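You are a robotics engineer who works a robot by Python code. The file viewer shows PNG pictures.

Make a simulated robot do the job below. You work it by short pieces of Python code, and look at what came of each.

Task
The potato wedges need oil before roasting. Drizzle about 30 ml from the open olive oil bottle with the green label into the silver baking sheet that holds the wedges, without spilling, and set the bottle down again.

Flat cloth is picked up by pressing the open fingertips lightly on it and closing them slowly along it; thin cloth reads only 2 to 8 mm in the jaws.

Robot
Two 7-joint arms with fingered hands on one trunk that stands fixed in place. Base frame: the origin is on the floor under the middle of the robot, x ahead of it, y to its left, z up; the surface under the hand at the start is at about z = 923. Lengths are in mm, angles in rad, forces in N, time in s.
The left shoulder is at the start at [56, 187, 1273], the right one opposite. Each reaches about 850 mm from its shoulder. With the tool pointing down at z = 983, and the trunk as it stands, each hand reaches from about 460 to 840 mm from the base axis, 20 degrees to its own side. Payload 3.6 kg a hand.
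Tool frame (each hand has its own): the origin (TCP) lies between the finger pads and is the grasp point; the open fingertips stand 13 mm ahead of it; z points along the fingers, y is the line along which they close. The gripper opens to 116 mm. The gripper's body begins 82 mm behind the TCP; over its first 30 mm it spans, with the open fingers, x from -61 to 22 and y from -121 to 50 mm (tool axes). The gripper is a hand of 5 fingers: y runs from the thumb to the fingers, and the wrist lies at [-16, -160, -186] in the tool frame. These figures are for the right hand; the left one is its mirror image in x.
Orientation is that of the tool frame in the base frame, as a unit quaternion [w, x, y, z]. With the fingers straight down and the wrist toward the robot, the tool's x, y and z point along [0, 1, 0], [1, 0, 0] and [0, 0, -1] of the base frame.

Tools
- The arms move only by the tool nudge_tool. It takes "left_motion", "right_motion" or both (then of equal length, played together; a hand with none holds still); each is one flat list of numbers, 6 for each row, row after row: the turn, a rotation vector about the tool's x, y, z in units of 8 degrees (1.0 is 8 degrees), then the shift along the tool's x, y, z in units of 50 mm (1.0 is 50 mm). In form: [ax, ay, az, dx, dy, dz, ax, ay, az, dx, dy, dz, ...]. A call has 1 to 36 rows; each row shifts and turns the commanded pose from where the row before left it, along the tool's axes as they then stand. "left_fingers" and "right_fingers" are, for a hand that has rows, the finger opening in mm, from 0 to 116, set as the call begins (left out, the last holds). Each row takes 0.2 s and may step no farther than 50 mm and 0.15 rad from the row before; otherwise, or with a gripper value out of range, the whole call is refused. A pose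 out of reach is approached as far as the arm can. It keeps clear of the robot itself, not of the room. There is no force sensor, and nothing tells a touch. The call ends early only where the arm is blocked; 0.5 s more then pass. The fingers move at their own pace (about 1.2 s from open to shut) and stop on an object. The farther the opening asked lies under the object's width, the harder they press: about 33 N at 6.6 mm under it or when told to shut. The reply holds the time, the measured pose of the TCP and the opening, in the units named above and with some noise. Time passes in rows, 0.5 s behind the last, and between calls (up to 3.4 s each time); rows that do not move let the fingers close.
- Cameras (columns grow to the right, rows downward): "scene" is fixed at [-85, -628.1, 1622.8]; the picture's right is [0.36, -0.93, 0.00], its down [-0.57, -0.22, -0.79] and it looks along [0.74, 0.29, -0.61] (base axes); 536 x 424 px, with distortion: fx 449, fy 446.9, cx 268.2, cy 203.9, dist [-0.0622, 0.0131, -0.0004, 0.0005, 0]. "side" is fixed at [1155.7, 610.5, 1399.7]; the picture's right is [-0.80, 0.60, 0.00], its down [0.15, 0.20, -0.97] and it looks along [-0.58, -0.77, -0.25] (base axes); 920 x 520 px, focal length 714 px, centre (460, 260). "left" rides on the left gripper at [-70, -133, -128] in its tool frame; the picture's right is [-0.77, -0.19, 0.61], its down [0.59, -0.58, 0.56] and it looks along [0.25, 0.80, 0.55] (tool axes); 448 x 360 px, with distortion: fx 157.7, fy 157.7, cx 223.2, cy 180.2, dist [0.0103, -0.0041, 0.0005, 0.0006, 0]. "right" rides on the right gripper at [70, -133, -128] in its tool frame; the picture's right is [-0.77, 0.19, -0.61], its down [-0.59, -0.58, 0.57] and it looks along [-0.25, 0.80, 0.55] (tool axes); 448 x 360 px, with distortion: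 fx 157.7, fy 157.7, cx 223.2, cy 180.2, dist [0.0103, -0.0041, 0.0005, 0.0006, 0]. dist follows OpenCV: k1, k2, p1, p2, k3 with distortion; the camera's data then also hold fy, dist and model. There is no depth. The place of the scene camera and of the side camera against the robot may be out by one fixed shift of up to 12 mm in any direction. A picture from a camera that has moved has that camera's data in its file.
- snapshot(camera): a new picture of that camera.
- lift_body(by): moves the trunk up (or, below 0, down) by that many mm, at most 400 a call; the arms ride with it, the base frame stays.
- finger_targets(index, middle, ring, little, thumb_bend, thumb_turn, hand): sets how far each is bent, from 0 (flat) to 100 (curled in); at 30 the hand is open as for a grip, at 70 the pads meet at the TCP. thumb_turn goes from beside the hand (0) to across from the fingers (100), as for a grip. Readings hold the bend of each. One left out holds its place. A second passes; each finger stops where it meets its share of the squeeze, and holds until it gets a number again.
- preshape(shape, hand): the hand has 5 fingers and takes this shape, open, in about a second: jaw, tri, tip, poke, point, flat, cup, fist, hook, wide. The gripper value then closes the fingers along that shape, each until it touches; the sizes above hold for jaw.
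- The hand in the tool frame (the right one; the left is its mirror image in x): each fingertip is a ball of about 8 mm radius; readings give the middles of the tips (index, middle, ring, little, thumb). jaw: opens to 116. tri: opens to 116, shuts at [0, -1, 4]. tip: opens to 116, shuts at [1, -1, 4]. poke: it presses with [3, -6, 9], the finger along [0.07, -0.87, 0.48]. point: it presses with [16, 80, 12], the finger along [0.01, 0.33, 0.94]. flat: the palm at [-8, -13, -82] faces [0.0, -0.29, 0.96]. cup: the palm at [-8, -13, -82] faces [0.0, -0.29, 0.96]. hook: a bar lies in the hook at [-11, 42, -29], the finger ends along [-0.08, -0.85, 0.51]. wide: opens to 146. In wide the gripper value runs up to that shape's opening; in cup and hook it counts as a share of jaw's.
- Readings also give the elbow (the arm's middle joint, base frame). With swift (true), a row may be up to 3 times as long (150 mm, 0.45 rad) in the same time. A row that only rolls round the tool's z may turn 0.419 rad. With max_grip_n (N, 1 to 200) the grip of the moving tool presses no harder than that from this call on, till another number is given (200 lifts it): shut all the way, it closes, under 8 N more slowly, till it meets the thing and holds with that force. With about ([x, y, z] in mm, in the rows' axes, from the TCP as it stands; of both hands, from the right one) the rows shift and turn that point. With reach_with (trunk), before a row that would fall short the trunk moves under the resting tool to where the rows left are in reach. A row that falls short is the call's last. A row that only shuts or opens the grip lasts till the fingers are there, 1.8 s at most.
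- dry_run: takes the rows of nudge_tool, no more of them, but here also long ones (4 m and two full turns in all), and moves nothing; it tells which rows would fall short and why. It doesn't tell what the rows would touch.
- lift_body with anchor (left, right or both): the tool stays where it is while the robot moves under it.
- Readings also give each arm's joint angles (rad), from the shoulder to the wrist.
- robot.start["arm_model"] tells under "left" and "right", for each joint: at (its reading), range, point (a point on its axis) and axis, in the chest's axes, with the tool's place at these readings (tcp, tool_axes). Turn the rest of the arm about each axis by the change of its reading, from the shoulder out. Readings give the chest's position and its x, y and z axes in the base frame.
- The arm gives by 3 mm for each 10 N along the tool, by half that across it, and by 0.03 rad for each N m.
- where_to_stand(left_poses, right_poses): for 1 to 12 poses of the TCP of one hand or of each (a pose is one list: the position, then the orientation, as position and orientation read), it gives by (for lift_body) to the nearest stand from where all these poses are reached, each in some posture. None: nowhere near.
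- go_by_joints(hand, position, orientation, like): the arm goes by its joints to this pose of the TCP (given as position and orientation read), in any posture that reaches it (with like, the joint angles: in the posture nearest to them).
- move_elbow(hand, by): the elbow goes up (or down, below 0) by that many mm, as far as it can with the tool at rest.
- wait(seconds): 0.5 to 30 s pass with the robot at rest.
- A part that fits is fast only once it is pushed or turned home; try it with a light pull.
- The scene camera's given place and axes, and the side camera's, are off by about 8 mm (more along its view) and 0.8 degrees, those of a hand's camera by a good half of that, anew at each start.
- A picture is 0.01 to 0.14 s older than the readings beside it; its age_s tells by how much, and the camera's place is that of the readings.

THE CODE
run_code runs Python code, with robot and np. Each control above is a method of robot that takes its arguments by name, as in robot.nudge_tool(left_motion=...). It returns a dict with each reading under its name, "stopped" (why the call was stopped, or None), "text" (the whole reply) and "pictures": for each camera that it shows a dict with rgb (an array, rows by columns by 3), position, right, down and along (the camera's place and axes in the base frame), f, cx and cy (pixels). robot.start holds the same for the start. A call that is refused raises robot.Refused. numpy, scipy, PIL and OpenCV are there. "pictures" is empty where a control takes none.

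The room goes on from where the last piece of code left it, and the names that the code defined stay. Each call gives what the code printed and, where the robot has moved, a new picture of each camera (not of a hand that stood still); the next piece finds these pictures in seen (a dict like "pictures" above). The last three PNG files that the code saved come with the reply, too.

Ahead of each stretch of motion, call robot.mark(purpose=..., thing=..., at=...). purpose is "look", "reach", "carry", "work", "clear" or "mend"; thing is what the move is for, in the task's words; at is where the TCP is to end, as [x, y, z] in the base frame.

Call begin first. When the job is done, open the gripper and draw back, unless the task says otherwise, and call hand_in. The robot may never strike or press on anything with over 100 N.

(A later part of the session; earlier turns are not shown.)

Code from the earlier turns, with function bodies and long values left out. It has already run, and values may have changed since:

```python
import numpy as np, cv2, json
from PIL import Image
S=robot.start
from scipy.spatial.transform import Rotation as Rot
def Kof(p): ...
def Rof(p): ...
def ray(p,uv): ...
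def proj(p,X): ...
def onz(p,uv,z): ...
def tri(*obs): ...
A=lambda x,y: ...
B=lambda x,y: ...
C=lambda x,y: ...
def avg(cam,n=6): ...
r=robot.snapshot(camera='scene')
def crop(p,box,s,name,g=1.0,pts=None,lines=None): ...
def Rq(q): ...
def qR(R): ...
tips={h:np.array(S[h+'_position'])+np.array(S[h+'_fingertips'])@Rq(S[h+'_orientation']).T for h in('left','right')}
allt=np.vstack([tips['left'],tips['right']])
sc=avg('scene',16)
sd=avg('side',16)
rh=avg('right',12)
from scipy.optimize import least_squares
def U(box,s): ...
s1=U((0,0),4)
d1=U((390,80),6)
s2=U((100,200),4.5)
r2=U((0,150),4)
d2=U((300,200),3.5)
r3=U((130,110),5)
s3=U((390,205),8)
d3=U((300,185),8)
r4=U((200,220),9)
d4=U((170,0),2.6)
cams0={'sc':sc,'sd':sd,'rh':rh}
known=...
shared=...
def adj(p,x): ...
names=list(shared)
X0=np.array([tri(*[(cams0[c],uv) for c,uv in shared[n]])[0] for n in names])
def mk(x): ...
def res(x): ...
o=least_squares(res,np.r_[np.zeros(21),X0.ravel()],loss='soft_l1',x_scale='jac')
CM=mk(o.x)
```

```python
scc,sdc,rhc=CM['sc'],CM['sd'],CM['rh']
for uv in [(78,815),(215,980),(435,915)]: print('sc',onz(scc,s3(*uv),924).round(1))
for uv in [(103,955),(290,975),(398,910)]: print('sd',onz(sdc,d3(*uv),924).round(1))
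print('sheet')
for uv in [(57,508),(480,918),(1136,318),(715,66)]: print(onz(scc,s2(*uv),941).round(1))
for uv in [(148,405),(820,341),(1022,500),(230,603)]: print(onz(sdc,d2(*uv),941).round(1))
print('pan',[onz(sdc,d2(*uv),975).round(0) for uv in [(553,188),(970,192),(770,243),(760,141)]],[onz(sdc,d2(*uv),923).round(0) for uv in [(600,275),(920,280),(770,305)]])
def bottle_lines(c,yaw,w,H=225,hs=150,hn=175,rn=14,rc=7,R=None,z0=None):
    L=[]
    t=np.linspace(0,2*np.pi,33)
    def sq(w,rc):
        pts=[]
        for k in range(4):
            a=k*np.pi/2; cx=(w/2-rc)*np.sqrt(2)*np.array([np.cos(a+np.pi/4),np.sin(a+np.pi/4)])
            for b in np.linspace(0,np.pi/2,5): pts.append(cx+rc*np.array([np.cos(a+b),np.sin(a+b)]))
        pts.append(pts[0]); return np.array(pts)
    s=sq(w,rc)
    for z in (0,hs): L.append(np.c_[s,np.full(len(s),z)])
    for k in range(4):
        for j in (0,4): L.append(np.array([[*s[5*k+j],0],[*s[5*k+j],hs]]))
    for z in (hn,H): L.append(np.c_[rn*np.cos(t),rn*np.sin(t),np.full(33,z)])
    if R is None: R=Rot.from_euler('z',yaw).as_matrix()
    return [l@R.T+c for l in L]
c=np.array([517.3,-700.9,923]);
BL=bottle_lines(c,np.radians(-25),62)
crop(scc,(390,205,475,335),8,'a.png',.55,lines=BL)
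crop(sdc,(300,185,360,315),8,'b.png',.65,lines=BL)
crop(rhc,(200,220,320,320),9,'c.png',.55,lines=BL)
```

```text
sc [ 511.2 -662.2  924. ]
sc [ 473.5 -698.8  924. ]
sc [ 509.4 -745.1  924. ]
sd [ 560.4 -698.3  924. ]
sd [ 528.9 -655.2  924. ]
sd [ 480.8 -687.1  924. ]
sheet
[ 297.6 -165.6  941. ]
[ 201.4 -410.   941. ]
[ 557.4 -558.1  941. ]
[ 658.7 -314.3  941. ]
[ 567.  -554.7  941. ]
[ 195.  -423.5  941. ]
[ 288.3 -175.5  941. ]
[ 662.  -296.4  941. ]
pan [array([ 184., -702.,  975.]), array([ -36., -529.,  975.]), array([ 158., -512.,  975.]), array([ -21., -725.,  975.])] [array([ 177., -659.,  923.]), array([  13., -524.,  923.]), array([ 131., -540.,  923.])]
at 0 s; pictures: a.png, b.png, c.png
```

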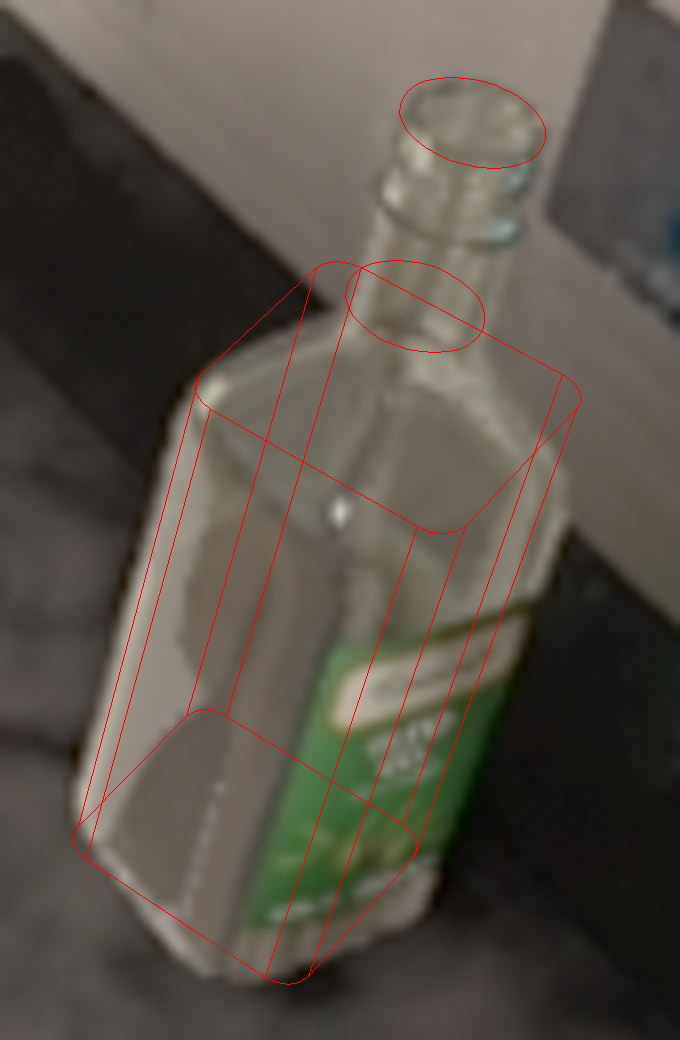

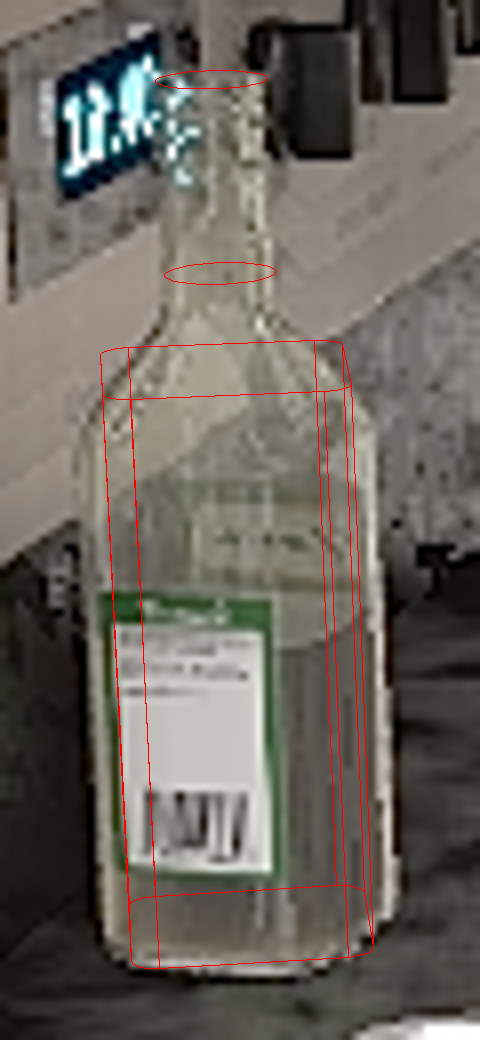

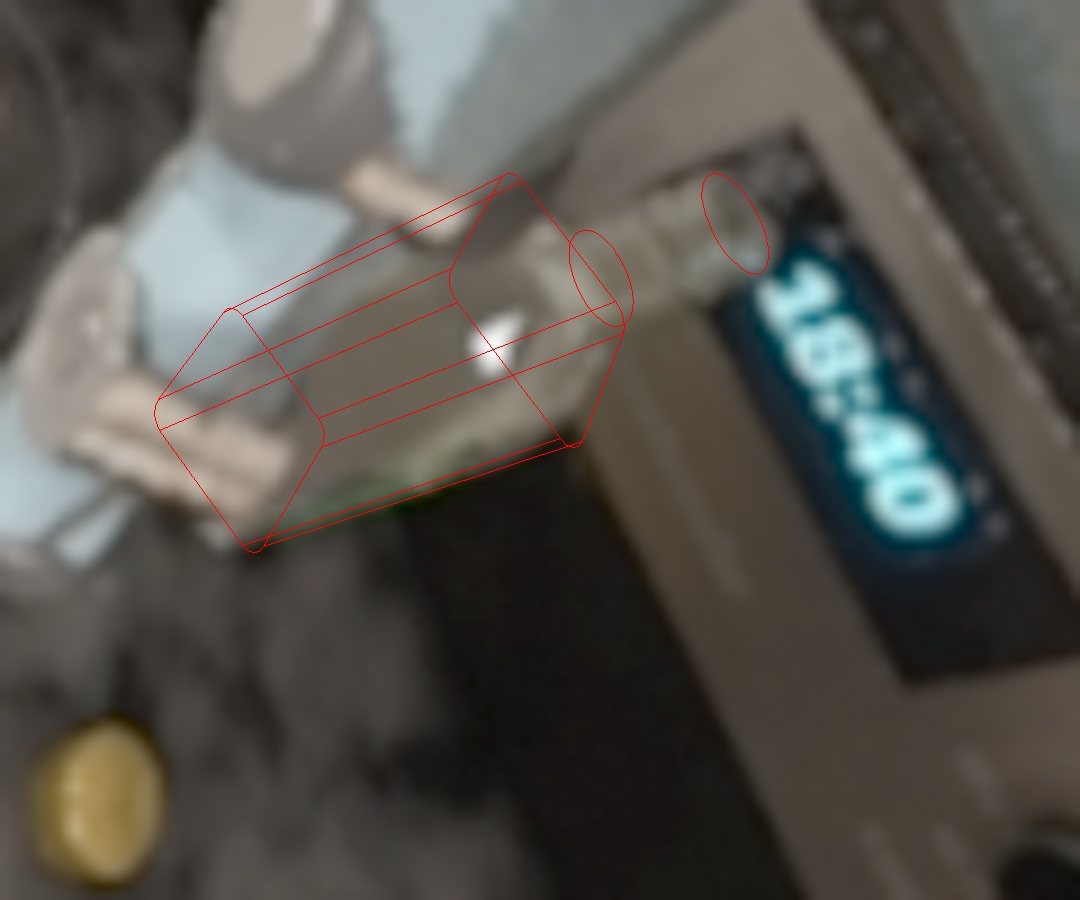

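```python
c=np.array([517.0,-701.2,922.5]);
BL=bottle_lines(c,np.radians(-47),64,H=226,hs=135,hn=163,rn=13,rc=8)
t=np.linspace(0,2*np.pi,33)
BL.append(c+np.c_[31*np.cos(t),31*np.sin(t),np.full(33,84)])
crop(scc,(390,205,475,335),8,'a.png',.55,lines=BL)
crop(sdc,(300,185,360,315),8,'b.png',.65,lines=BL)
crop(rhc,(200,220,320,320),9,'c.png',.55,lines=BL)
```

```text
at 0 s; pictures: a.png, b.png, c.png
```

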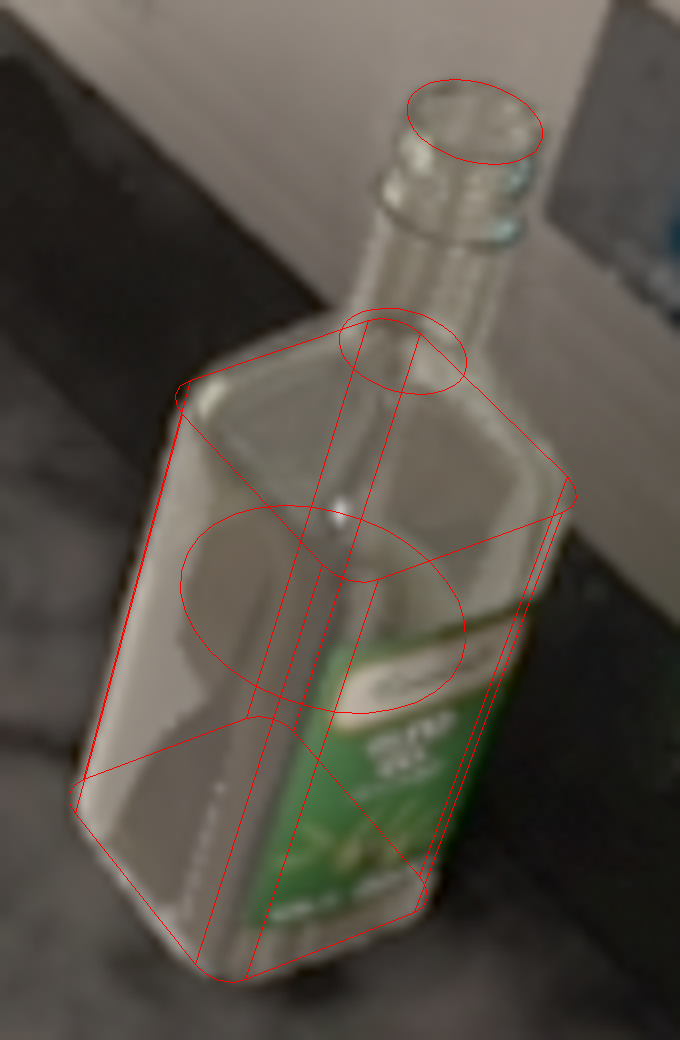

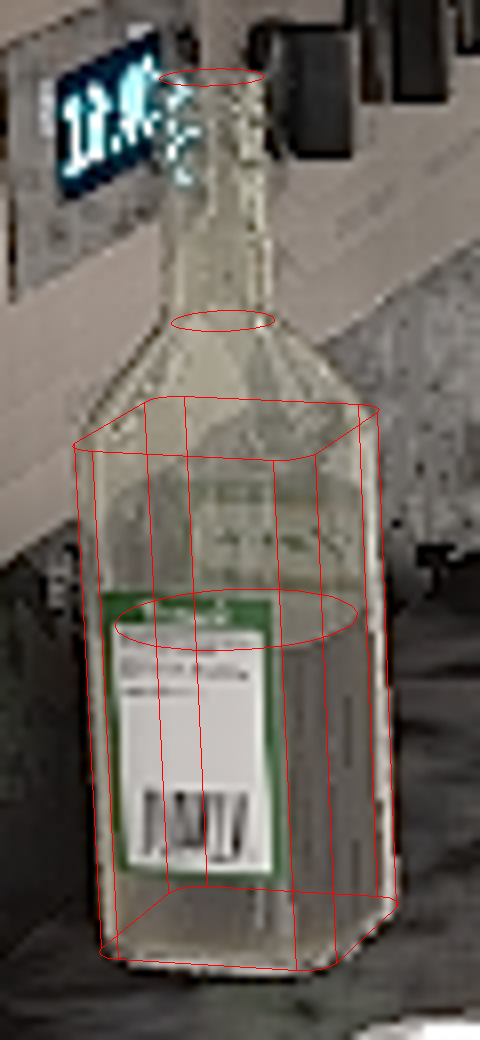

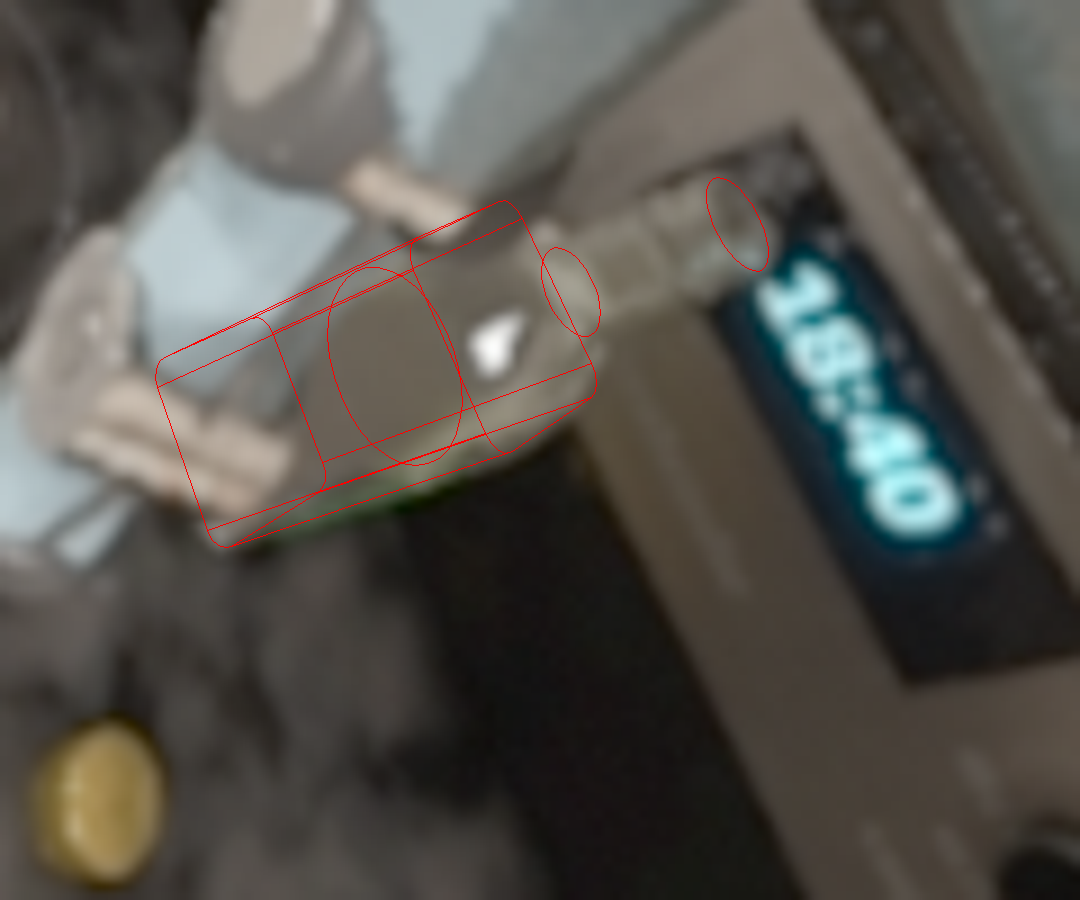

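```python
AM=S['arm_model']['right']
def fk(q,chest=None):
    cp,ca=(np.array(S['chest position']),np.array(S['chest axes'])) if chest is None else chest
    R=np.eye(3);t=np.zeros(3);pts=[]
    for i in range(7):
        p=np.array(AM['point'][i]);a=np.array(AM['axis'][i]);a=a/np.linalg.norm(a)
        pts.append(R@p+t)
        Ri=Rot.from_rotvec(a*(q[i]-AM['at'][i])).as_matrix()
        t=t+R@(p-Ri@p);R=R@Ri
    P=R@np.array(AM['tcp'])+t;Rt=R@np.array(AM['tool_axes']).T
    return cp+ca.T@P,ca.T@Rt,cp+np.array(pts)@ca
print(fk(S['right_joint angles']))
up=np.array([0,0,1.])
def Rside(psi,p):
    psi,p=np.radians([psi,p]);zh=np.array([np.cos(psi),np.sin(psi),0])
    z=np.cos(p)*zh-np.sin(p)*up;x=np.cos(p)*up+np.sin(p)*zh
    return np.c_[x,np.cross(z,x),z]
PSI=-47.5;zh=np.array([np.cos(np.radians(PSI)),np.sin(np.radians(PSI)),0])
Rg=Rside(PSI,20);Pg=c+9*zh+[0,0,92]
Ppre=Pg-95*zh+[0,0,35]
def rows_from(poses,P,R):
    out=[]
    for P1,R1 in poses:
        out+=list(np.degrees(Rot.from_matrix(R.T@R1).as_rotvec())/8)+list(R.T@(P1-P)/50);P,R=P1,R1
    return [float(v) for v in out]
Ps=np.array(S['right_position']);Rs=Rq(S['right_orientation'])
print(Pg,Ppre,np.degrees(Rot.from_matrix(Rs.T@Rg).magnitude()))
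r=robot.dry_run(right_motion=rows_from([(Ppre,Rg),(Pg,Rg)],Ps,Rs));print(r)
lo,hi=np.array(AM['range']).T
def ik(P,R,q0,ez=None,chest=None):
    def f(q):
        p,Rt,pts=fk(q,chest)
        r=list(p-P)+list(200*Rot.from_matrix(R.T@Rt).as_rotvec())+list(.3*(q-q0))
        if ez is not None:r.append(.2*(pts[3][2]-ez))
        return r
    o=least_squares(f,np.clip(q0,lo+.01,hi-.01),bounds=(lo,hi));return o.x,np.linalg.norm(o.fun[:6])
q0=np.array(S['right_joint angles'])
from scipy.spatial.transform import Slerp
q=q0.copy();sl=Slerp([0,1],Rot.from_matrix([Rs,Rg]))
for s in np.linspace(0,1,11):
    q,e=ik(Ps+(Ppre-Ps)*s,sl(s).as_matrix(),q);pts=fk(q)[2];print(round(s,1),q.round(2),round(e,1),pts[3].round(0),pts[5].round(0),pts[6].round(0))
q,e=ik(Pg,Rg,q);pts=fk(q)[2];print(q.round(2),round(e,1),pts[3].round(0),pts[5].round(0));qg=q
print('knobs',tri((scc,(401,178)),(sdc,d4(280,593))),tri((scc,(374,156)),(sdc,d4(224,622))))
```

```text
(array([ 391.5  , -453.855, 1247.637]), array([[-0.002,  1.   , -0.001],
       [ 1.   ,  0.002,  0.001],
       [ 0.001, -0.001, -1.   ]]), array([[  34.404, -124.796, 1256.351],
       [  53.157, -189.396, 1266.386],
       [  12.537, -260.53 , 1311.778],
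       [ -55.797, -437.503, 1423.721],
       [  35.874, -464.98 , 1437.517],
       [ 231.568, -470.502, 1434.151],
       [ 272.415, -470.397, 1397.288]]))
[ 523.08  -707.835 1014.5  ] [ 458.899 -637.794 1049.5  ] 145.48570958598455
{'stopped': None, 'text': 'every row is in reach\nright fingertips at the last pose, as now bent (base frame): [[480.0, -757.0, 1023.0], [475.0, -752.0, 1005.0], [468.0, -744.0, 990.0], [452.0, -726.0, 981.0], [575.0, -664.0, 1015.0]]', 'every row is in reach': '', 'right fingertips at the last pose, as now bent (base frame)': [[480.0, -757.0, 1023.0], [475.0, -752.0, 1005.0], [468.0, -744.0, 990.0], [452.0, -726.0, 981.0], [575.0, -664.0, 1015.0]], 'pictures': {}}
0.0 [ 1.13  2.4  -1.05  2.    2.16 -0.72 -0.05] 0.0 [ -54. -438. 1423.] [ 233. -472. 1434.] [ 274. -472. 1397.]
0.1 [ 0.93  2.51 -1.1   2.13  2.03 -0.33  0.24] 0.0 [ -64. -413. 1452.] [ 214. -465. 1389.] [ 259. -472. 1358.]
0.2 [ 0.63  2.57 -1.09  2.22  2.86  0.17 -0.39] 4.8 [ -37. -391. 1486.] [ 204. -457. 1339.] [ 251. -471. 1315.]
0.3 [ 0.37  2.56 -1.    2.31  2.86  0.55 -0.14] 0.0 [   4. -387. 1500.] [ 205. -435. 1297.] [ 251. -458. 1278.]
0.4 [-0.06  2.57 -0.79  2.33  2.86  0.93  0.22] 6.8 [  78. -381. 1503.] [ 211. -425. 1250.] [ 255. -454. 1236.]
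0.5 [-0.38  2.57 -0.66  2.27  2.86  1.14  0.53] 30.1 [ 130. -384. 1484.] [ 211. -435. 1211.] [ 254. -468. 1201.]
0.6 [ 1.9   2.01 -2.57  2.24  2.86  1.4  -0.16] 28.1 [  40. -492. 1343.] [ 242. -404. 1155.] [ 278. -446. 1152.]
0.7 [ 1.77  1.88 -2.57  2.16  2.86  1.49  0.17] 54.9 [  76. -490. 1349.] [ 245. -417. 1126.] [ 279. -461. 1124.]
0.8 [ 0.13  1.18 -0.22  1.93  2.86  1.79 -0.54] 0.0 [  86. -477. 1133.] [ 357. -375. 1125.] [ 369. -428. 1117.]
0.9 [ 0.28  1.04 -0.25  1.71  2.79  1.87 -0.42] 0.0 [ 125. -452. 1103.] [ 405. -381. 1108.] [ 408. -435. 1099.]
1.0 [ 0.43  0.92 -0.24  1.46  2.75  1.89 -0.28] 0.0 [ 167. -425. 1089.] [ 455. -396. 1098.] [ 448. -450. 1085.]
[ 0.73  0.81 -0.32  0.75  2.7   1.47 -0.17] 0.0 [ 246. -386. 1115.] [ 519. -466. 1063.]
knobs (array([ 660.9, -612.5, 1113.2]), [0.3, 0.3]) (array([ 725.4, -549.5, 1112.3]), [0.6, 0.6])
at 0 s; pictures: scene, side
```

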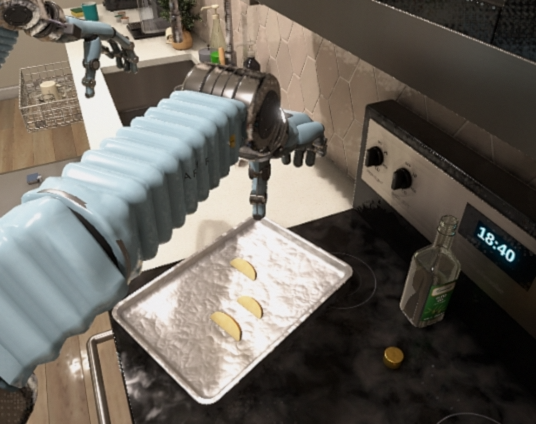

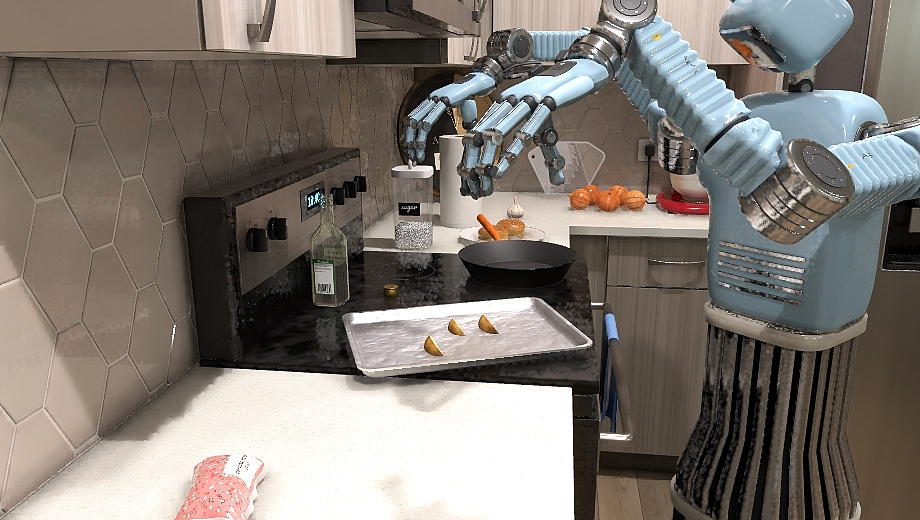

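```python
def rv(a,th):
    K=np.array([[0,-a[2],a[1]],[a[2],0,-a[0]],[-a[1],a[0],0]]);return np.eye(3)+np.sin(th)*K+(1-np.cos(th))*K@K
_P=np.array(AM['point']);_A=np.array(AM['axis']);_A/=np.linalg.norm(_A,axis=1)[:,None];_at=np.array(AM['at']);_T=np.array(AM['tcp']);_TA=np.array(AM['tool_axes']).T
CH=(np.array(S['chest position']),np.array(S['chest axes']))
def fkj(q,chest=None):
    cp,ca=CH if chest is None else chest
    R=ca.T.copy();t=cp.copy();pts=[];ax=[]
    for i in range(7):
        pts.append(R@_P[i]+t);ax.append(R@_A[i]);Ri=rv(_A[i],q[i]-_at[i]);t=t+R@(_P[i]-Ri@_P[i]);R=R@Ri
    P=R@_T+t;pts=np.array(pts);ax=np.array(ax)
    return P,R@_TA,pts,np.vstack([np.cross(ax,P-pts).T,200*ax.T])
def ik2(P,R,q,chest=None,it=60,null=0.0):
    q=np.array(q,float);mid=(lo+hi)/2;hw=(hi-lo)/2
    for k in range(it):
        p,Rt,pts,J=fkj(q,chest);e=np.r_[P-p,200*Rot.from_matrix(R@Rt.T).as_rotvec()]
        if np.linalg.norm(e)<.05 and (null==0 or k>8):break
        Jp=J.T@np.linalg.inv(J@J.T+25*np.eye(6));dq=Jp@e
        if null and k<8:
            u=(q-mid)/hw;dq+=(np.eye(7)-np.linalg.pinv(J)@J)@(-null*u**7/hw)
        m=np.abs(dq).max();dq*=min(1,.3/max(m,1e-9));q=np.clip(q+dq,lo,hi)
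    p,Rt,pts,J=fkj(q,chest);e=np.r_[P-p,200*Rot.from_matrix(R@Rt.T).as_rotvec()]
    return q,np.linalg.norm(e),pts
rng=np.random.default_rng(0)
def sols(P,R,n=120,chest=None):
    out=[]
    for i in range(n):
        q,e,pts=ik2(P,R,rng.uniform(lo,hi),chest)
        if e<.5: out.append((q,pts[3]))
    return out
def show(P,R,chest=None):
    ss=sols(P,R,chest=chest);seen_=set()
    for q,el in sorted(ss,key=lambda s:(s[0][5]>0,s[1][2])):
        k=(q[5]>0,int(el[2]//40),el[1]>-300)
        if k in seen_:continue
        seen_.add(k);print('  ',q.round(2),el.round(0),'margin',np.minimum(q-lo,hi-q).min().round(2))
print('grasp');show(Pg,Rg)
print('pre');show(Ppre,Rg)
# bottle frame in tool
Rb0=Rside(PSI,0)  # columns: bottle axis, y, z
Tb=Rg.T@Rb0; mouth_t=Rg.T@(c+[0,0,226]-Pg); print(mouth_t)
def Rpour(az,tilt,beta):
    # az: where the mouth points; beta: angle from the bottle's z face to the low side (towards -y)
    a,tl,b=np.radians([az,tilt,beta]);d=np.array([np.cos(a),np.sin(a),0])
    Ru=Rside(az-beta,0);ax=np.cross(up,d)
    return rv(ax,tl)@Ru@Tb.T
for az,be in [(60,49),(75,49),(45,49),(75,65)]:
    R=Rpour(az,86,be);P=np.array([450,-340,1020])-R@mouth_t
    print('pour',az,be,P.round(0),'wrist',(P+R@[-16,-160,-186]).round(0));show(P,R)
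```

```text
[ 246. -394. 1127.] margin 0.0
   [ 1.3   0.39  2.21  0.75 -0.14  0.72  0.09] [ 343. -266. 1176.] margin 0.35
   [ 0.95  1.02 -1.22  0.76 -2.86  1.49  0.14] [ 259. -408. 1176.] margin 0.0
   [ 1.38  0.47  2.51  0.75 -0.57  0.76  0.27] [ 346. -279. 1200.] margin 0.05
   [ 1.14  1.04 -1.73  0.76 -2.5   1.42  0.29] [ 277. -401. 1207.] margin 0.36
pre
   [ 0.53  0.26  0.57  1.46 -1.23 -1.36  2.37] [ 211. -271. 1005.] margin 0.63
   [ 0.46  0.4   0.39  1.46 -1.07 -1.51  2.44] [ 193. -310. 1009.] margin 0.5
   [ 0.4   0.69  0.04  1.46 -0.7  -1.77  2.65] [ 171. -383. 1044.] margin 0.24
   [ 0.87 -0.04  1.2   1.48 -1.72 -0.86  2.32] [ 279. -172. 1049.] margin 0.36
   [ 0.46  1.01 -0.38  1.46 -0.25 -1.93  2.96] [ 169. -439. 1112.] margin 0.04
   [ 0.48  1.04 -0.44  1.46 -0.2  -1.93  3.  ] [ 170. -444. 1120.] margin 0.0
   [ 1.4  -0.02  2.01  1.48 -2.81 -0.41  2.93] [ 348. -138. 1172.] margin 0.06
   [ 0.68  1.23 -0.87  1.47  0.17 -1.94 -3.  ] [ 186. -462. 1183.] margin 0.0
   [ 0.76  1.27 -1.02  1.48  0.26 -1.92 -2.93] [ 192. -463. 1200.] margin 0.08
   [ 1.68  0.24  2.53  1.46  2.22 -0.54 -2.45] [ 369. -180. 1270.] margin 0.03
   [ 1.28  1.32 -1.83  1.48  0.67 -1.77 -2.62] [ 232. -446. 1276.] margin 0.24
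   [ 1.33  1.31 -1.9   1.48  0.7  -1.75 -2.59] [ 237. -443. 1282.] margin 0.26
   [ 1.64  1.17 -2.45  1.47  0.98 -1.55 -2.41] [ 275. -404. 1325.] margin 0.11
   [ 0.52  0.27  0.55  1.46  1.93  1.38 -0.77] [ 209. -275. 1005.] margin 0.63
   [ 0.47  0.38  0.41  1.46  2.06  1.5  -0.71] [ 195. -306. 1008.] margin 0.51
   [ 0.4   0.75 -0.03  1.46  2.51  1.8  -0.45] [ 169. -394. 1053.] margin 0.21
   [ 1.03 -0.08  1.44  1.48  1.21  0.7  -0.76] [ 303. -151. 1081.] margin 0.32
   [ 0.42  0.89 -0.21  1.46  2.7   1.88 -0.31] [ 167. -420. 1082.] margin 0.13
   [ 1.29 -0.06  1.85  1.48  0.68  0.47 -0.46] [ 337. -136. 1143.] margin 0.34
   [ 1.35 -0.04  1.94  1.48  0.49  0.43 -0.33] [ 344. -137. 1160.] margin 0.36
   [ 0.78  1.28 -1.05  1.48 -2.86  1.92  0.23] [ 193. -463. 1203.] margin 0.0
   [ 1.53  0.07  2.24  1.47 -0.27  0.4   0.25] [ 361. -149. 1215.] margin 0.32
   [ 1.11  1.33 -1.57  1.48 -2.59  1.83  0.44] [ 219. -455. 1255.] margin 0.18
   [ 1.69  0.26  2.57  1.46 -0.97  0.56  0.73] [ 369. -184. 1275.] margin 0.0
   [ 1.36  1.31 -1.95  1.48 -2.42  1.74  0.57] [ 239. -441. 1286.] margin 0.27
   [ 1.61  1.19 -2.39  1.47 -2.19  1.58  0.71] [ 270. -410. 1321.] margin 0.17
[122.841  -0.    -54.288]
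pour 60 49 [ 389. -459. 1005.] wrist [ 205. -296. 1006.]
   [-0.29 -0.16  0.41  2.2  -1.04 -0.28  0.84] [ -42. -154.  955.] margin 0.24
   [-0.15 -0.38  0.64  2.21  0.08 -0.13 -0.41] [  2. -95. 961.] margin 0.03
   [-0.41  0.39  0.04  2.2  -1.21 -0.84  1.32] [ -84. -308.  989.] margin 0.32
   [-0.41  0.51 -0.03  2.2  -1.19 -0.96  1.38] [ -82. -340. 1004.] margin 0.32
   [-0.38  0.78 -0.2   2.2  -1.13 -1.23  1.52] [ -61. -405. 1045.] margin 0.31
   [ 1.28 -0.4   2.47  2.21  1.19 -1.21 -2.1 ] [ 279.  -37. 1112.] margin 0.0
   [-0.19  1.17 -0.58  2.21 -0.97 -1.62  1.74] [   8. -474. 1122.] margin 0.3
   [ 1.34 -0.32  2.57  2.21  1.16 -1.31 -2.14] [ 298.  -51. 1128.] margin 0.0
   [ 0.07  1.34 -0.94  2.22 -0.85 -1.82  1.9 ] [  60. -491. 1164.] margin 0.19
   [ 0.49  1.43 -1.46  2.23 -0.71 -2.    2.08] [ 118. -491. 1201.] margin 0.01
   [-0.26 -0.21  0.46  2.21  2.2   0.23 -2.43] [ -34. -139.  955.] margin 0.19
   [-0.41  0.47 -0.    2.2   1.94  0.92 -1.78] [ -83. -329.  998.] margin 0.32
   [-0.39  0.71 -0.15  2.2   2.    1.16 -1.66] [ -68. -389. 1034.] margin 0.32
   [-0.22  1.13 -0.53  2.21  2.15  1.58 -1.43] [  -2. -469. 1113.] margin 0.31
   [ 1.34 -0.32  2.57  2.21 -1.98  1.31  1.  ] [ 298.  -51. 1128.] margin 0.0
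   [-0.09  1.26 -0.72  2.22  2.22  1.71 -1.33] [  31. -484. 1141.] margin 0.29
   [ 0.28  1.41 -1.21  2.23  2.36  1.92 -1.14] [  92. -493. 1186.] margin 0.09
   [ 0.5   1.43 -1.48  2.23  2.43  2.   -1.05] [ 120. -491. 1202.] margin 0.01
pour 75 49 [ 422. -470. 1005.] wrist [ 202. -361. 1006.]
   [-0.17 -0.11  0.67  2.11  0.94 -0.26 -1.  ] [ -12. -175.  947.] margin 0.29
   [-0.32  0.13  0.44  2.1  -0.44 -0.16  0.55] [ -59. -243.  961.] margin 0.41
   [-0.4   0.35  0.28  2.1  -1.06 -0.35  1.3 ] [ -81. -303.  986.] margin 0.42
   [-0.44  0.61  0.11  2.09 -1.16 -0.6   1.58] [ -87. -368. 1025.] margin 0.42
   [-0.45  0.73  0.03  2.09 -1.16 -0.72  1.66] [ -83. -396. 1047.] margin 0.42
   [ 1.04 -0.3   2.19  2.12  1.06 -1.38 -1.88] [ 267.  -85. 1062.] margin 0.1
   [-0.44  0.93 -0.11  2.09 -1.14 -0.92  1.79] [ -66. -437. 1086.] margin 0.42
   [ 1.16 -0.21  2.35  2.12  1.   -1.51 -1.96] [ 295. -100. 1089.] margin 0.19
   [-0.28  1.33 -0.51  2.11 -1.02 -1.31  2.02] [   2. -492. 1169.] margin 0.41
   [ 0.04  1.5  -0.95  2.12 -0.93 -1.52  2.16] [  55. -502. 1212.] margin 0.39
   [ 0.52  1.57 -1.55  2.13 -0.86 -1.68  2.29] [ 105. -499. 1241.] margin 0.32
   [-0.17 -0.12  0.68  2.11 -2.19  0.27  2.13] [ -11. -173.  947.] margin 0.28
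   [-0.34  0.19  0.39  2.1   2.4   0.2  -2.25] [ -67. -260.  967.] margin 0.41
   [-0.4   0.38  0.26  2.1   2.06  0.37 -1.8 ] [ -83. -310.  989.] margin 0.42
   [-0.45  0.67  0.07  2.09  1.98  0.66 -1.52] [ -86. -382. 1036.] margin 0.42
   [ 1.17 -0.2   2.36  2.12 -2.15  1.52  1.18] [ 298. -102. 1091.] margin 0.2
   [-0.43  1.04 -0.19  2.1   2.03  1.02 -1.3 ] [ -52. -456. 1108.] margin 0.42
   [-0.41  1.11 -0.25  2.1   2.05  1.09 -1.26] [ -41. -467. 1123.] margin 0.42
   [-0.18  1.41 -0.66  2.11  2.16  1.4  -1.07] [  23. -498. 1188.] margin 0.4
   [ 0.12  1.53 -1.06  2.12  2.22  1.55 -0.96] [  65. -503. 1218.] margin 0.39
   [ 0.86  1.54 -1.97  2.13  2.34  1.78 -0.76] [ 138. -491. 1256.] margin 0.23
pour 45 49 [ 361. -439. 1005.] wrist [ 225. -234. 1006.]
   [-0.34  0.15 -0.03  2.21 -1.42 -1.04  1.19] [ -62. -237.  961.] margin 0.3
   [-0.32  0.37 -0.16  2.21 -1.34 -1.27  1.24] [ -56. -300.  976.] margin 0.3
   [-0.26  0.62 -0.32  2.22 -1.24 -1.54  1.32] [ -33. -366. 1004.] margin 0.3
   [-0.01  1.03 -0.73  2.23 -0.99 -1.98  1.54] [  45. -450. 1077.] margin 0.02
   [ 0.01  1.05 -0.76  2.23 -0.97 -2.01  1.55] [  51. -453. 1082.] margin 0.0
   [-0.32 -0.1   0.12  2.21  1.63  0.77 -1.99] [ -52. -163.  956.] margin 0.3
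   [-0.27 -0.33  0.29  2.21  1.53  0.52 -1.99] [-29. -99. 964.] margin 0.07
   [-0.31  0.39 -0.17  2.21  1.81  1.29 -1.9 ] [ -55. -304.  977.] margin 0.3
   [-0.17  0.82 -0.48  2.22  2.01  1.75 -1.74] [  -2. -412. 1035.] margin 0.26
   [-0.14  0.88 -0.54  2.22  2.04  1.81 -1.71] [   9. -424. 1046.] margin 0.19
   [ 0.01  1.05 -0.76  2.23  2.17  2.01 -1.59] [  50. -453. 1082.] margin 0.0
pour 75 65 [ 423. -471. 1007.] wrist [ 214. -360.  942.]
   [-0.18 -0.09  0.61  1.88  2.86 -0.34 -2.86] [ -13. -180.  947.] margin 0.0
   [ 0.24 -0.39  1.24  1.9   1.88 -0.73 -2.12] [ 96. -96. 964.] margin 0.01
   [-0.37  0.52  0.05  1.87 -1.84 -0.74  2.2 ] [ -69. -345. 1002.] margin 0.64
   [ 0.91 -0.32  2.14  1.9   1.47 -1.34 -2.05] [ 242.  -88. 1037.] margin 0.08
   [-0.35  0.81 -0.21  1.87 -1.59 -1.06  2.14] [ -50. -413. 1049.] margin 0.64
   [ 1.04 -0.23  2.33  1.89  1.38 -1.49 -2.07] [ 274. -103. 1061.] margin 0.17
   [-0.27  1.02 -0.42  1.88 -1.45 -1.29  2.15] [ -20. -451. 1087.] margin 0.64
   [ 1.19 -0.06  2.57  1.88  1.23 -1.72 -2.13] [ 312. -137. 1098.] margin 0.0
   [ 0.21  1.35 -1.19  1.9  -1.14 -1.77  2.29] [  82. -489. 1164.] margin 0.24
   [-0.14 -0.14  0.68  1.89 -0.48  0.36  0.45] [  -2. -167.  946.] margin 0.26
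   [-0.33  0.26  0.26  1.87  0.93  0.49 -0.73] [ -62. -276.  970.] margin 0.64
   [-0.35  0.36  0.17  1.87  1.11  0.59 -0.85] [ -68. -305.  981.] margin 0.64
   [-0.37  0.53  0.04  1.87  1.31  0.75 -0.95] [ -69. -347. 1003.] margin 0.64
   [-0.34  0.84 -0.23  1.87  1.57  1.09 -1.  ] [ -46. -419. 1054.] margin 0.64
   [ 1.15 -0.12  2.5   1.88 -1.87  1.65  1.03] [ 302. -125. 1087.] margin 0.07
   [-0.23  1.08 -0.51  1.88  1.74  1.37 -0.98] [  -7. -461. 1100.] margin 0.63
   [-0.03  1.26 -0.85  1.89  1.89  1.6  -0.92] [  42. -483. 1139.] margin 0.4
   [ 0.39  1.37 -1.43  1.9   2.07  1.87 -0.8 ] [ 108. -488. 1178.] margin 0.14
at 0 s; pictures: none, as the robot has not moved
```

```python
handpts=np.array([[9,66,5],[-10,66,4],[-28,67,0],[-44,66,-20],[0,-67,4],[9,78,-35],[-28,78,-38],[-50,65,-55],[9,45,-75],[-50,35,-85],[0,-80,-45],[0,-60,-100],[70,-133,-128],[-16,-160,-186]],float)
pn=np.array([.712,-.702,0]);pp=np.array([563,-726,0])
def clear(P,R):
    H=P+handpts@R.T
    dz=np.maximum(H[:,2]-1149,0);db=np.hypot(np.maximum(np.hypot(*(H[:,:2]-c[:2]).T)-np.where(H[:,2]>1085,15,42),0),dz)
    return db.min().round(0),((pp-H)@pn).min().round(0),H[:,2].min().round(0),H[:,2].max().round(0)
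for back,upz in [(95,35),(105,50)]:
  Ppre=Pg-back*zh+[0,0,upz]
  for seed in ([0.4,0.75,-0.03,1.46,2.51,1.8,-0.45],):
    q1,e,pts=ik2(Ppre,Rg,seed);print(q1.round(2),e,pts[3])
    for s in np.linspace(0,1,11):
        p,R,pts,J=fkj(q0+(q1-q0)*s);print(round(s,1),p.round(0),'el',pts[3].round(0),'wr',pts[5].round(0),clear(p,R))
print('straight')
for s in np.linspace(0,1,11):
    print(round(s,1),clear(Ps+(Ppre-Ps)*s,sl(s).as_matrix()))
```

```text
[ 0.4   0.75 -0.03  1.46  2.51  1.8  -0.45] 0.006860702307002793 [ 168.837 -394.077 1053.761]
0.0 [ 392. -454. 1248.] el [ -56. -438. 1424.] wr [ 232. -471. 1434.] (np.float64(230.0), np.float64(232.0), np.float64(1243.0), np.float64(1434.0))
0.1 [ 477. -412. 1283.] el [ -10. -459. 1413.] wr [ 280. -459. 1422.] (np.float64(291.0), np.float64(210.0), np.float64(1262.0), np.float64(1422.0))
0.2 [ 543. -372. 1324.] el [  35. -475. 1394.] wr [ 323. -446. 1405.] (np.float64(337.0), np.float64(196.0), np.float64(1288.0), np.float64(1412.0))
0.3 [ 591. -347. 1369.] el [  76. -486. 1365.] wr [ 360. -432. 1382.] (np.float64(375.0), np.float64(183.0), np.float64(1319.0), np.float64(1454.0))
0.4 [ 621. -349. 1409.] el [ 112. -491. 1329.] wr [ 391. -421. 1355.] (np.float64(358.0), np.float64(162.0), np.float64(1351.0), np.float64(1493.0))
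0.5 [ 637. -382. 1432.] el [ 141. -489. 1287.] wr [ 417. -411. 1325.] (np.float64(341.0), np.float64(129.0), np.float64(1325.0), np.float64(1511.0))
0.6 [ 639. -442. 1425.] el [ 163. -482. 1241.] wr [ 437. -405. 1290.] (np.float64(322.0), np.float64(90.0), np.float64(1290.0), np.float64(1492.0))
0.7 [ 627. -516. 1380.] el [ 176. -469. 1193.] wr [ 451. -401. 1250.] (np.float64(232.0), np.float64(53.0), np.float64(1250.0), np.float64(1430.0))
0.8 [ 594. -585. 1295.] el [ 181. -450. 1144.] wr [ 460. -399. 1205.] (np.float64(124.0), np.float64(41.0), np.float64(1205.0), np.float64(1328.0))
0.9 [ 538. -631. 1179.] el [ 179. -425. 1097.] wr [ 461. -399. 1154.] (np.float64(13.0), np.float64(64.0), np.float64(1141.0), np.float64(1239.0))
1.0 [ 459. -638. 1050.] el [ 169. -394. 1054.] wr [ 455. -396. 1098.] (np.float64(60.0), np.float64(129.0), np.float64(1015.0), np.float64(1159.0))
[ 0.39  0.76 -0.02  1.53  2.51  1.85 -0.49] 0.0010100997400718655 [ 164.686 -397.794 1054.98 ]
0.0 [ 392. -454. 1248.] el [ -56. -438. 1424.] wr [ 232. -471. 1434.] (np.float64(230.0), np.float64(232.0), np.float64(1243.0), np.float64(1434.0))
0.1 [ 477. -409. 1282.] el [ -10. -459. 1414.] wr [ 280. -457. 1421.] (np.float64(293.0), np.float64(212.0), np.float64(1261.0), np.float64(1421.0))
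0.2 [ 542. -366. 1323.] el [  34. -475. 1394.] wr [ 322. -442. 1403.] (np.float64(341.0), np.float64(201.0), np.float64(1286.0), np.float64(1411.0))
0.3 [ 588. -339. 1368.] el [  75. -485. 1366.] wr [ 358. -427. 1380.] (np.float64(380.0), np.float64(192.0), np.float64(1318.0), np.float64(1453.0))
0.4 [ 616. -339. 1409.] el [ 110. -491. 1330.] wr [ 388. -414. 1354.] (np.float64(363.0), np.float64(173.0), np.float64(1351.0), np.float64(1494.0))
0.5 [ 631. -371. 1434.] el [ 139. -490. 1288.] wr [ 413. -403. 1324.] (np.float64(348.0), np.float64(142.0), np.float64(1324.0), np.float64(1513.0))
0.6 [ 632. -430. 1430.] el [ 160. -483. 1242.] wr [ 432. -395. 1291.] (np.float64(332.0), np.float64(104.0), np.float64(1291.0), np.float64(1497.0))
0.7 [ 619. -504. 1387.] el [ 173. -471. 1194.] wr [ 445. -391. 1254.] (np.float64(244.0), np.float64(68.0), np.float64(1254.0), np.float64(1438.0))
0.8 [ 586. -574. 1305.] el [ 178. -452. 1145.] wr [ 453. -389. 1212.] (np.float64(138.0), np.float64(55.0), np.float64(1212.0), np.float64(1339.0))
0.9 [ 531. -622. 1191.] el [ 175. -428. 1098.] wr [ 454. -389. 1165.] (np.float64(30.0), np.float64(76.0), np.float64(1153.0), np.float64(1250.0))
1.0 [ 452. -630. 1065.] el [ 165. -398. 1055.] wr [ 448. -389. 1113.] (np.float64(68.0), np.float64(139.0), np.float64(1030.0), np.float64(1174.0))
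straight
0.0 (np.float64(227.0), np.float64(229.0), np.float64(1242.0), np.float64(1433.0))
0.1 (np.float64(198.0), np.float64(217.0), np.float64(1216.0), np.float64(1390.0))
0.2 (np.float64(172.0), np.float64(203.0), np.float64(1190.0), np.float64(1346.0))
0.3 (np.float64(146.0), np.float64(193.0), np.float64(1166.0), np.float64(1302.0))
0.4 (np.float64(126.0), np.float64(183.0), np.float64(1144.0), np.float64(1259.0))
0.5 (np.float64(111.0), np.float64(170.0), np.float64(1125.0), np.float64(1235.0))
0.6 (np.float64(96.0), np.float64(160.0), np.float64(1109.0), np.float64(1214.0))
0.7 (np.float64(88.0), np.float64(153.0), np.float64(1094.0), np.float64(1199.0))
0.8 (np.float64(88.0), np.float64(148.0), np.float64(1082.0), np.float64(1188.0))
0.9 (np.float64(73.0), np.float64(144.0), np.float64(1060.0), np.float64(1180.0))
1.0 (np.float64(68.0), np.float64(139.0), np.float64(1030.0), np.float64(1174.0))
at 0 s; pictures: none, as the robot has not moved
```

```python
def Rpour(az,tilt,beta,Tb_=None):
    Tb_=Tb if Tb_ is None else Tb_
    a,tl=np.radians([az,tilt]);d=np.array([np.cos(a),np.sin(a),0])
    return rv(np.cross(up,d),tl)@Rside(az-beta,0)@Tb_.T
Ppre=Pg-100*zh+[0,0,35]
def ease(s): return s*s*(3-2*s)
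appr=[(Ps+(Ppre-Ps)*s,sl(s).as_matrix()) for s in np.linspace(0,1,21)[1:]]
AZ,BE=72,38
Rp=Rpour(AZ,88,BE);Pp=np.array([445,-338,1022])-Rp@mouth_t
print(Pp,(Pp+handpts@Rp.T).round(0))
Pup=np.r_[Pp[:2],1075]
chain=appr+[(Pg,Rg),(Pg-25*zh+[0,0,50],Rg),(Pup,Rpour(AZ,0,BE)),((Pup+Pp)/2,Rpour(AZ,45,BE)),(Pp,Rp)]
r=robot.dry_run(right_motion=rows_from(chain,Ps,Rs));print(r['text'])
r=robot.dry_run(right_motion=rows_from(appr,Ps,Rs));print(r['text'])
for null in (0,.05):
    q=q0.copy()
    for P,R in chain:
        q,e,pts=ik2(P,R,q,null=null);print(q.round(2),round(e,1),pts[3].round(0),pts[5].round(0))
    print()
```

```text
[ 408.963 -466.841 1010.236] [[ 465. -479. 1045.]
 [ 455. -495. 1050.]
 [ 445. -508. 1058.]
 [ 427. -512. 1076.]
 [ 361. -451.  966.]
 [ 456. -463. 1082.]
 [ 436. -493. 1093.]
 [ 408. -499. 1103.]
 [ 413. -435. 1092.]
 [ 372. -477. 1108.]
 [ 329. -424.  995.]
 [ 319. -403. 1049.]
 [ 287. -312. 1008.]
 [ 198. -349. 1055.]]
right hand would fall short: row 13 (row 13: joint 7 at its end (1 is at the shoulder); short by 3.0 mm and 0.035 rad; another posture of the arm reaches the last pose; with reach_with the robot looks for a place from which the rows are in reach)
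right fingertips at the last pose, as now bent (base frame): [[465.0, -478.0, 1046.0], [456.0, -493.0, 1050.0], [444.0, -506.0, 1058.0], [427.0, -510.0, 1077.0], [361.0, -450.0, 967.0]]
right hand would fall short: row 13 (row 13: joint 7 at its end (1 is at the shoulder); short by 3.0 mm and 0.035 rad; another posture of the arm reaches the last pose; with reach_with the robot looks for a place from which the rows are in reach)
right fingertips at the last pose, as now bent (base frame): [[412.0, -683.0, 1057.0], [408.0, -678.0, 1039.0], [401.0, -670.0, 1024.0], [384.0, -652.0, 1016.0], [508.0, -590.0, 1049.0]]
[ 1.08  2.45 -1.1   2.07  2.1  -0.54  0.08] 0.0 [ -64. -429. 1431.] [ 222. -469. 1412.]
[ 0.97  2.5  -1.12  2.13  1.99 -0.34  0.27] 0.0 [ -66. -416. 1447.] [ 213. -465. 1389.]
[ 0.61  2.57 -1.03  2.18  1.81 -0.    0.62] 19.3 [ -34. -390. 1488.] [ 214. -458. 1355.]
[ 0.48  2.57 -1.02  2.24  2.56  0.21 -0.01] 29.2 [ -14. -387. 1496.] [ 211. -451. 1326.]
[ 0.48  2.57 -1.04  2.28  2.82  0.37 -0.21] 8.8 [ -14. -387. 1496.] [ 205. -443. 1315.]
[ 0.38  2.56 -1.    2.32  2.86  0.55 -0.14] 0.0 [   3. -387. 1500.] [ 204. -434. 1297.]
[ 0.14  2.57 -0.89  2.34  2.86  0.76  0.04] 2.6 [  42. -381. 1507.] [ 209. -425. 1274.]
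[-0.1   2.57 -0.75  2.34  2.86  0.94  0.21] 19.9 [  84. -380. 1502.] [ 214. -416. 1246.]
[-0.26  2.57 -0.62  2.34  2.86  1.09  0.29] 48.9 [ 113. -380. 1494.] [ 221. -406. 1226.]
[-0.21  2.4  -0.55  2.35  2.86  1.23  0.12] 91.3 [  95. -417. 1466.] [ 230. -392. 1211.]
[ 0.61  2.04 -1.15  2.36  2.86  1.4  -0.25] 93.6 [  47. -481. 1379.] [ 245. -382. 1193.]
[ 1.26  1.94 -1.81  2.32  2.86  1.52 -0.22] 87.8 [  63. -490. 1352.] [ 263. -376. 1177.]
[ 1.45  1.84 -2.03  2.26  2.86  1.64 -0.09] 103.4 [  92. -490. 1346.] [ 279. -368. 1162.]
[ 1.12  1.77 -1.68  2.22  2.86  1.75 -0.01] 124.7 [ 110. -492. 1326.] [ 296. -360. 1148.]
[ 0.04  1.25 -0.18  2.03  2.86  1.75 -0.58] 13.8 [  66. -487. 1153.] [ 331. -372. 1136.]
[ 0.12  1.16 -0.21  1.94  2.85  1.8  -0.55] 0.0 [  84. -475. 1130.] [ 354. -372. 1125.]
[ 0.2   1.09 -0.23  1.84  2.81  1.84 -0.5 ] 0.0 [ 103. -463. 1113.] [ 378. -374. 1116.]
[ 0.27  1.02 -0.24  1.73  2.77  1.87 -0.44] 0.0 [ 122. -451. 1099.] [ 402. -378. 1108.]
[ 0.34  0.96 -0.24  1.61  2.75  1.89 -0.37] 0.0 [ 143. -437. 1090.] [ 427. -384. 1102.]
[ 0.41  0.9  -0.22  1.48  2.72  1.9  -0.3 ] 0.0 [ 164. -423. 1084.] [ 451. -393. 1098.]
[ 0.73  0.81 -0.31  0.75  2.69  1.46 -0.17] 0.0 [ 246. -385. 1114.] [ 519. -466. 1063.]
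[ 0.62  0.9  -0.26  1.09  2.74  1.67 -0.3 ] 0.0 [ 215. -412. 1114.] [ 502. -448. 1113.]
[-0.85  1.2   0.41  2.22  2.75  0.5  -0.13] 0.0 [-104. -473. 1209.] [ 170. -435. 1124.]
[-0.8   1.53  0.13  2.29  2.59  1.01 -0.55] 0.0 [ -32. -500. 1266.] [ 184. -390. 1108.]
[-0.31  1.48 -0.46  2.27  2.42  1.34 -1.28] 0.0 [  12. -503. 1216.] [ 198. -349. 1056.]

[ 1.1   2.44 -1.11  2.07  2.08 -0.55  0.09] 0.0 [ -64. -430. 1429.] [ 222. -469. 1412.]
[ 1.01  2.49 -1.14  2.13  1.95 -0.37  0.3 ] 0.0 [ -68. -419. 1442.] [ 213. -465. 1389.]
[ 0.63  2.57 -1.04  2.18  1.63 -0.02  0.8 ] 16.1 [ -37. -390. 1487.] [ 213. -458. 1357.]
[ 0.48  2.57 -1.02  2.24  2.56  0.21 -0.01] 29.2 [ -14. -387. 1496.] [ 211. -451. 1326.]
[ 0.48  2.57 -1.04  2.28  2.82  0.37 -0.21] 8.9 [ -14. -387. 1496.] [ 205. -443. 1315.]
[ 0.38  2.56 -1.    2.32  2.86  0.55 -0.14] 0.0 [   3. -387. 1500.] [ 204. -434. 1297.]
[ 0.14  2.57 -0.89  2.34  2.86  0.76  0.04] 2.6 [  42. -381. 1507.] [ 209. -425. 1274.]
[-0.1   2.57 -0.75  2.34  2.86  0.94  0.21] 19.9 [  84. -380. 1502.] [ 214. -416. 1246.]
[-0.26  2.57 -0.62  2.34  2.86  1.09  0.29] 48.9 [ 113. -380. 1494.] [ 221. -406. 1226.]
[-0.12  2.34 -0.6   2.36  2.86  1.23  0.03] 91.2 [  81. -429. 1456.] [ 230. -391. 1211.]
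[ 0.7   2.04 -1.24  2.36  2.86  1.39 -0.27] 91.3 [  45. -482. 1376.] [ 246. -382. 1193.]
[ 1.35  1.94 -1.9   2.31  2.86  1.52 -0.22] 85.9 [  63. -490. 1352.] [ 263. -376. 1177.]
[ 1.5   1.84 -2.08  2.26  2.86  1.64 -0.08] 103.2 [  93. -489. 1347.] [ 279. -368. 1162.]
[ 1.13  1.77 -1.69  2.22  2.86  1.75 -0.01] 124.9 [ 110. -492. 1327.] [ 296. -360. 1148.]
[ 0.04  1.26 -0.18  2.03  2.86  1.75 -0.58] 14.6 [  66. -487. 1154.] [ 331. -372. 1136.]
[ 0.11  1.13 -0.18  1.94  2.82  1.79 -0.59] 0.0 [  82. -472. 1121.] [ 354. -372. 1125.]
[ 0.18  1.03 -0.16  1.84  2.74  1.82 -0.57] 0.0 [ 101. -454. 1096.] [ 378. -374. 1116.]
[ 0.25  0.93 -0.14  1.73  2.67  1.83 -0.54] 0.0 [ 121. -436. 1077.] [ 402. -378. 1108.]
[ 0.32  0.84 -0.1   1.61  2.6   1.84 -0.49] 0.0 [ 142. -417. 1063.] [ 427. -384. 1102.]
[ 0.39  0.77 -0.05  1.48  2.54  1.83 -0.43] 0.0 [ 165. -399. 1056.] [ 451. -393. 1098.]
[ 0.71  0.74 -0.1   0.74  2.49  1.42 -0.24] 0.0 [ 248. -372. 1101.] [ 519. -466. 1063.]
[ 0.6   0.77 -0.02  1.09  2.51  1.6  -0.42] 0.0 [ 220. -389. 1089.] [ 502. -448. 1113.]
[-0.81  1.13  0.42  2.23  2.86  0.47 -0.3 ] 0.0 [-110. -466. 1190.] [ 170. -435. 1124.]
[-0.76  1.41  0.16  2.3   2.62  0.94 -0.69] 0.0 [ -53. -495. 1236.] [ 184. -390. 1108.]
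[-0.33  1.45 -0.42  2.27  2.42  1.32 -1.3 ] 0.0 [   6. -501. 1210.] [ 198. -349. 1056.]
at 0 s; pictures: scene, side
```

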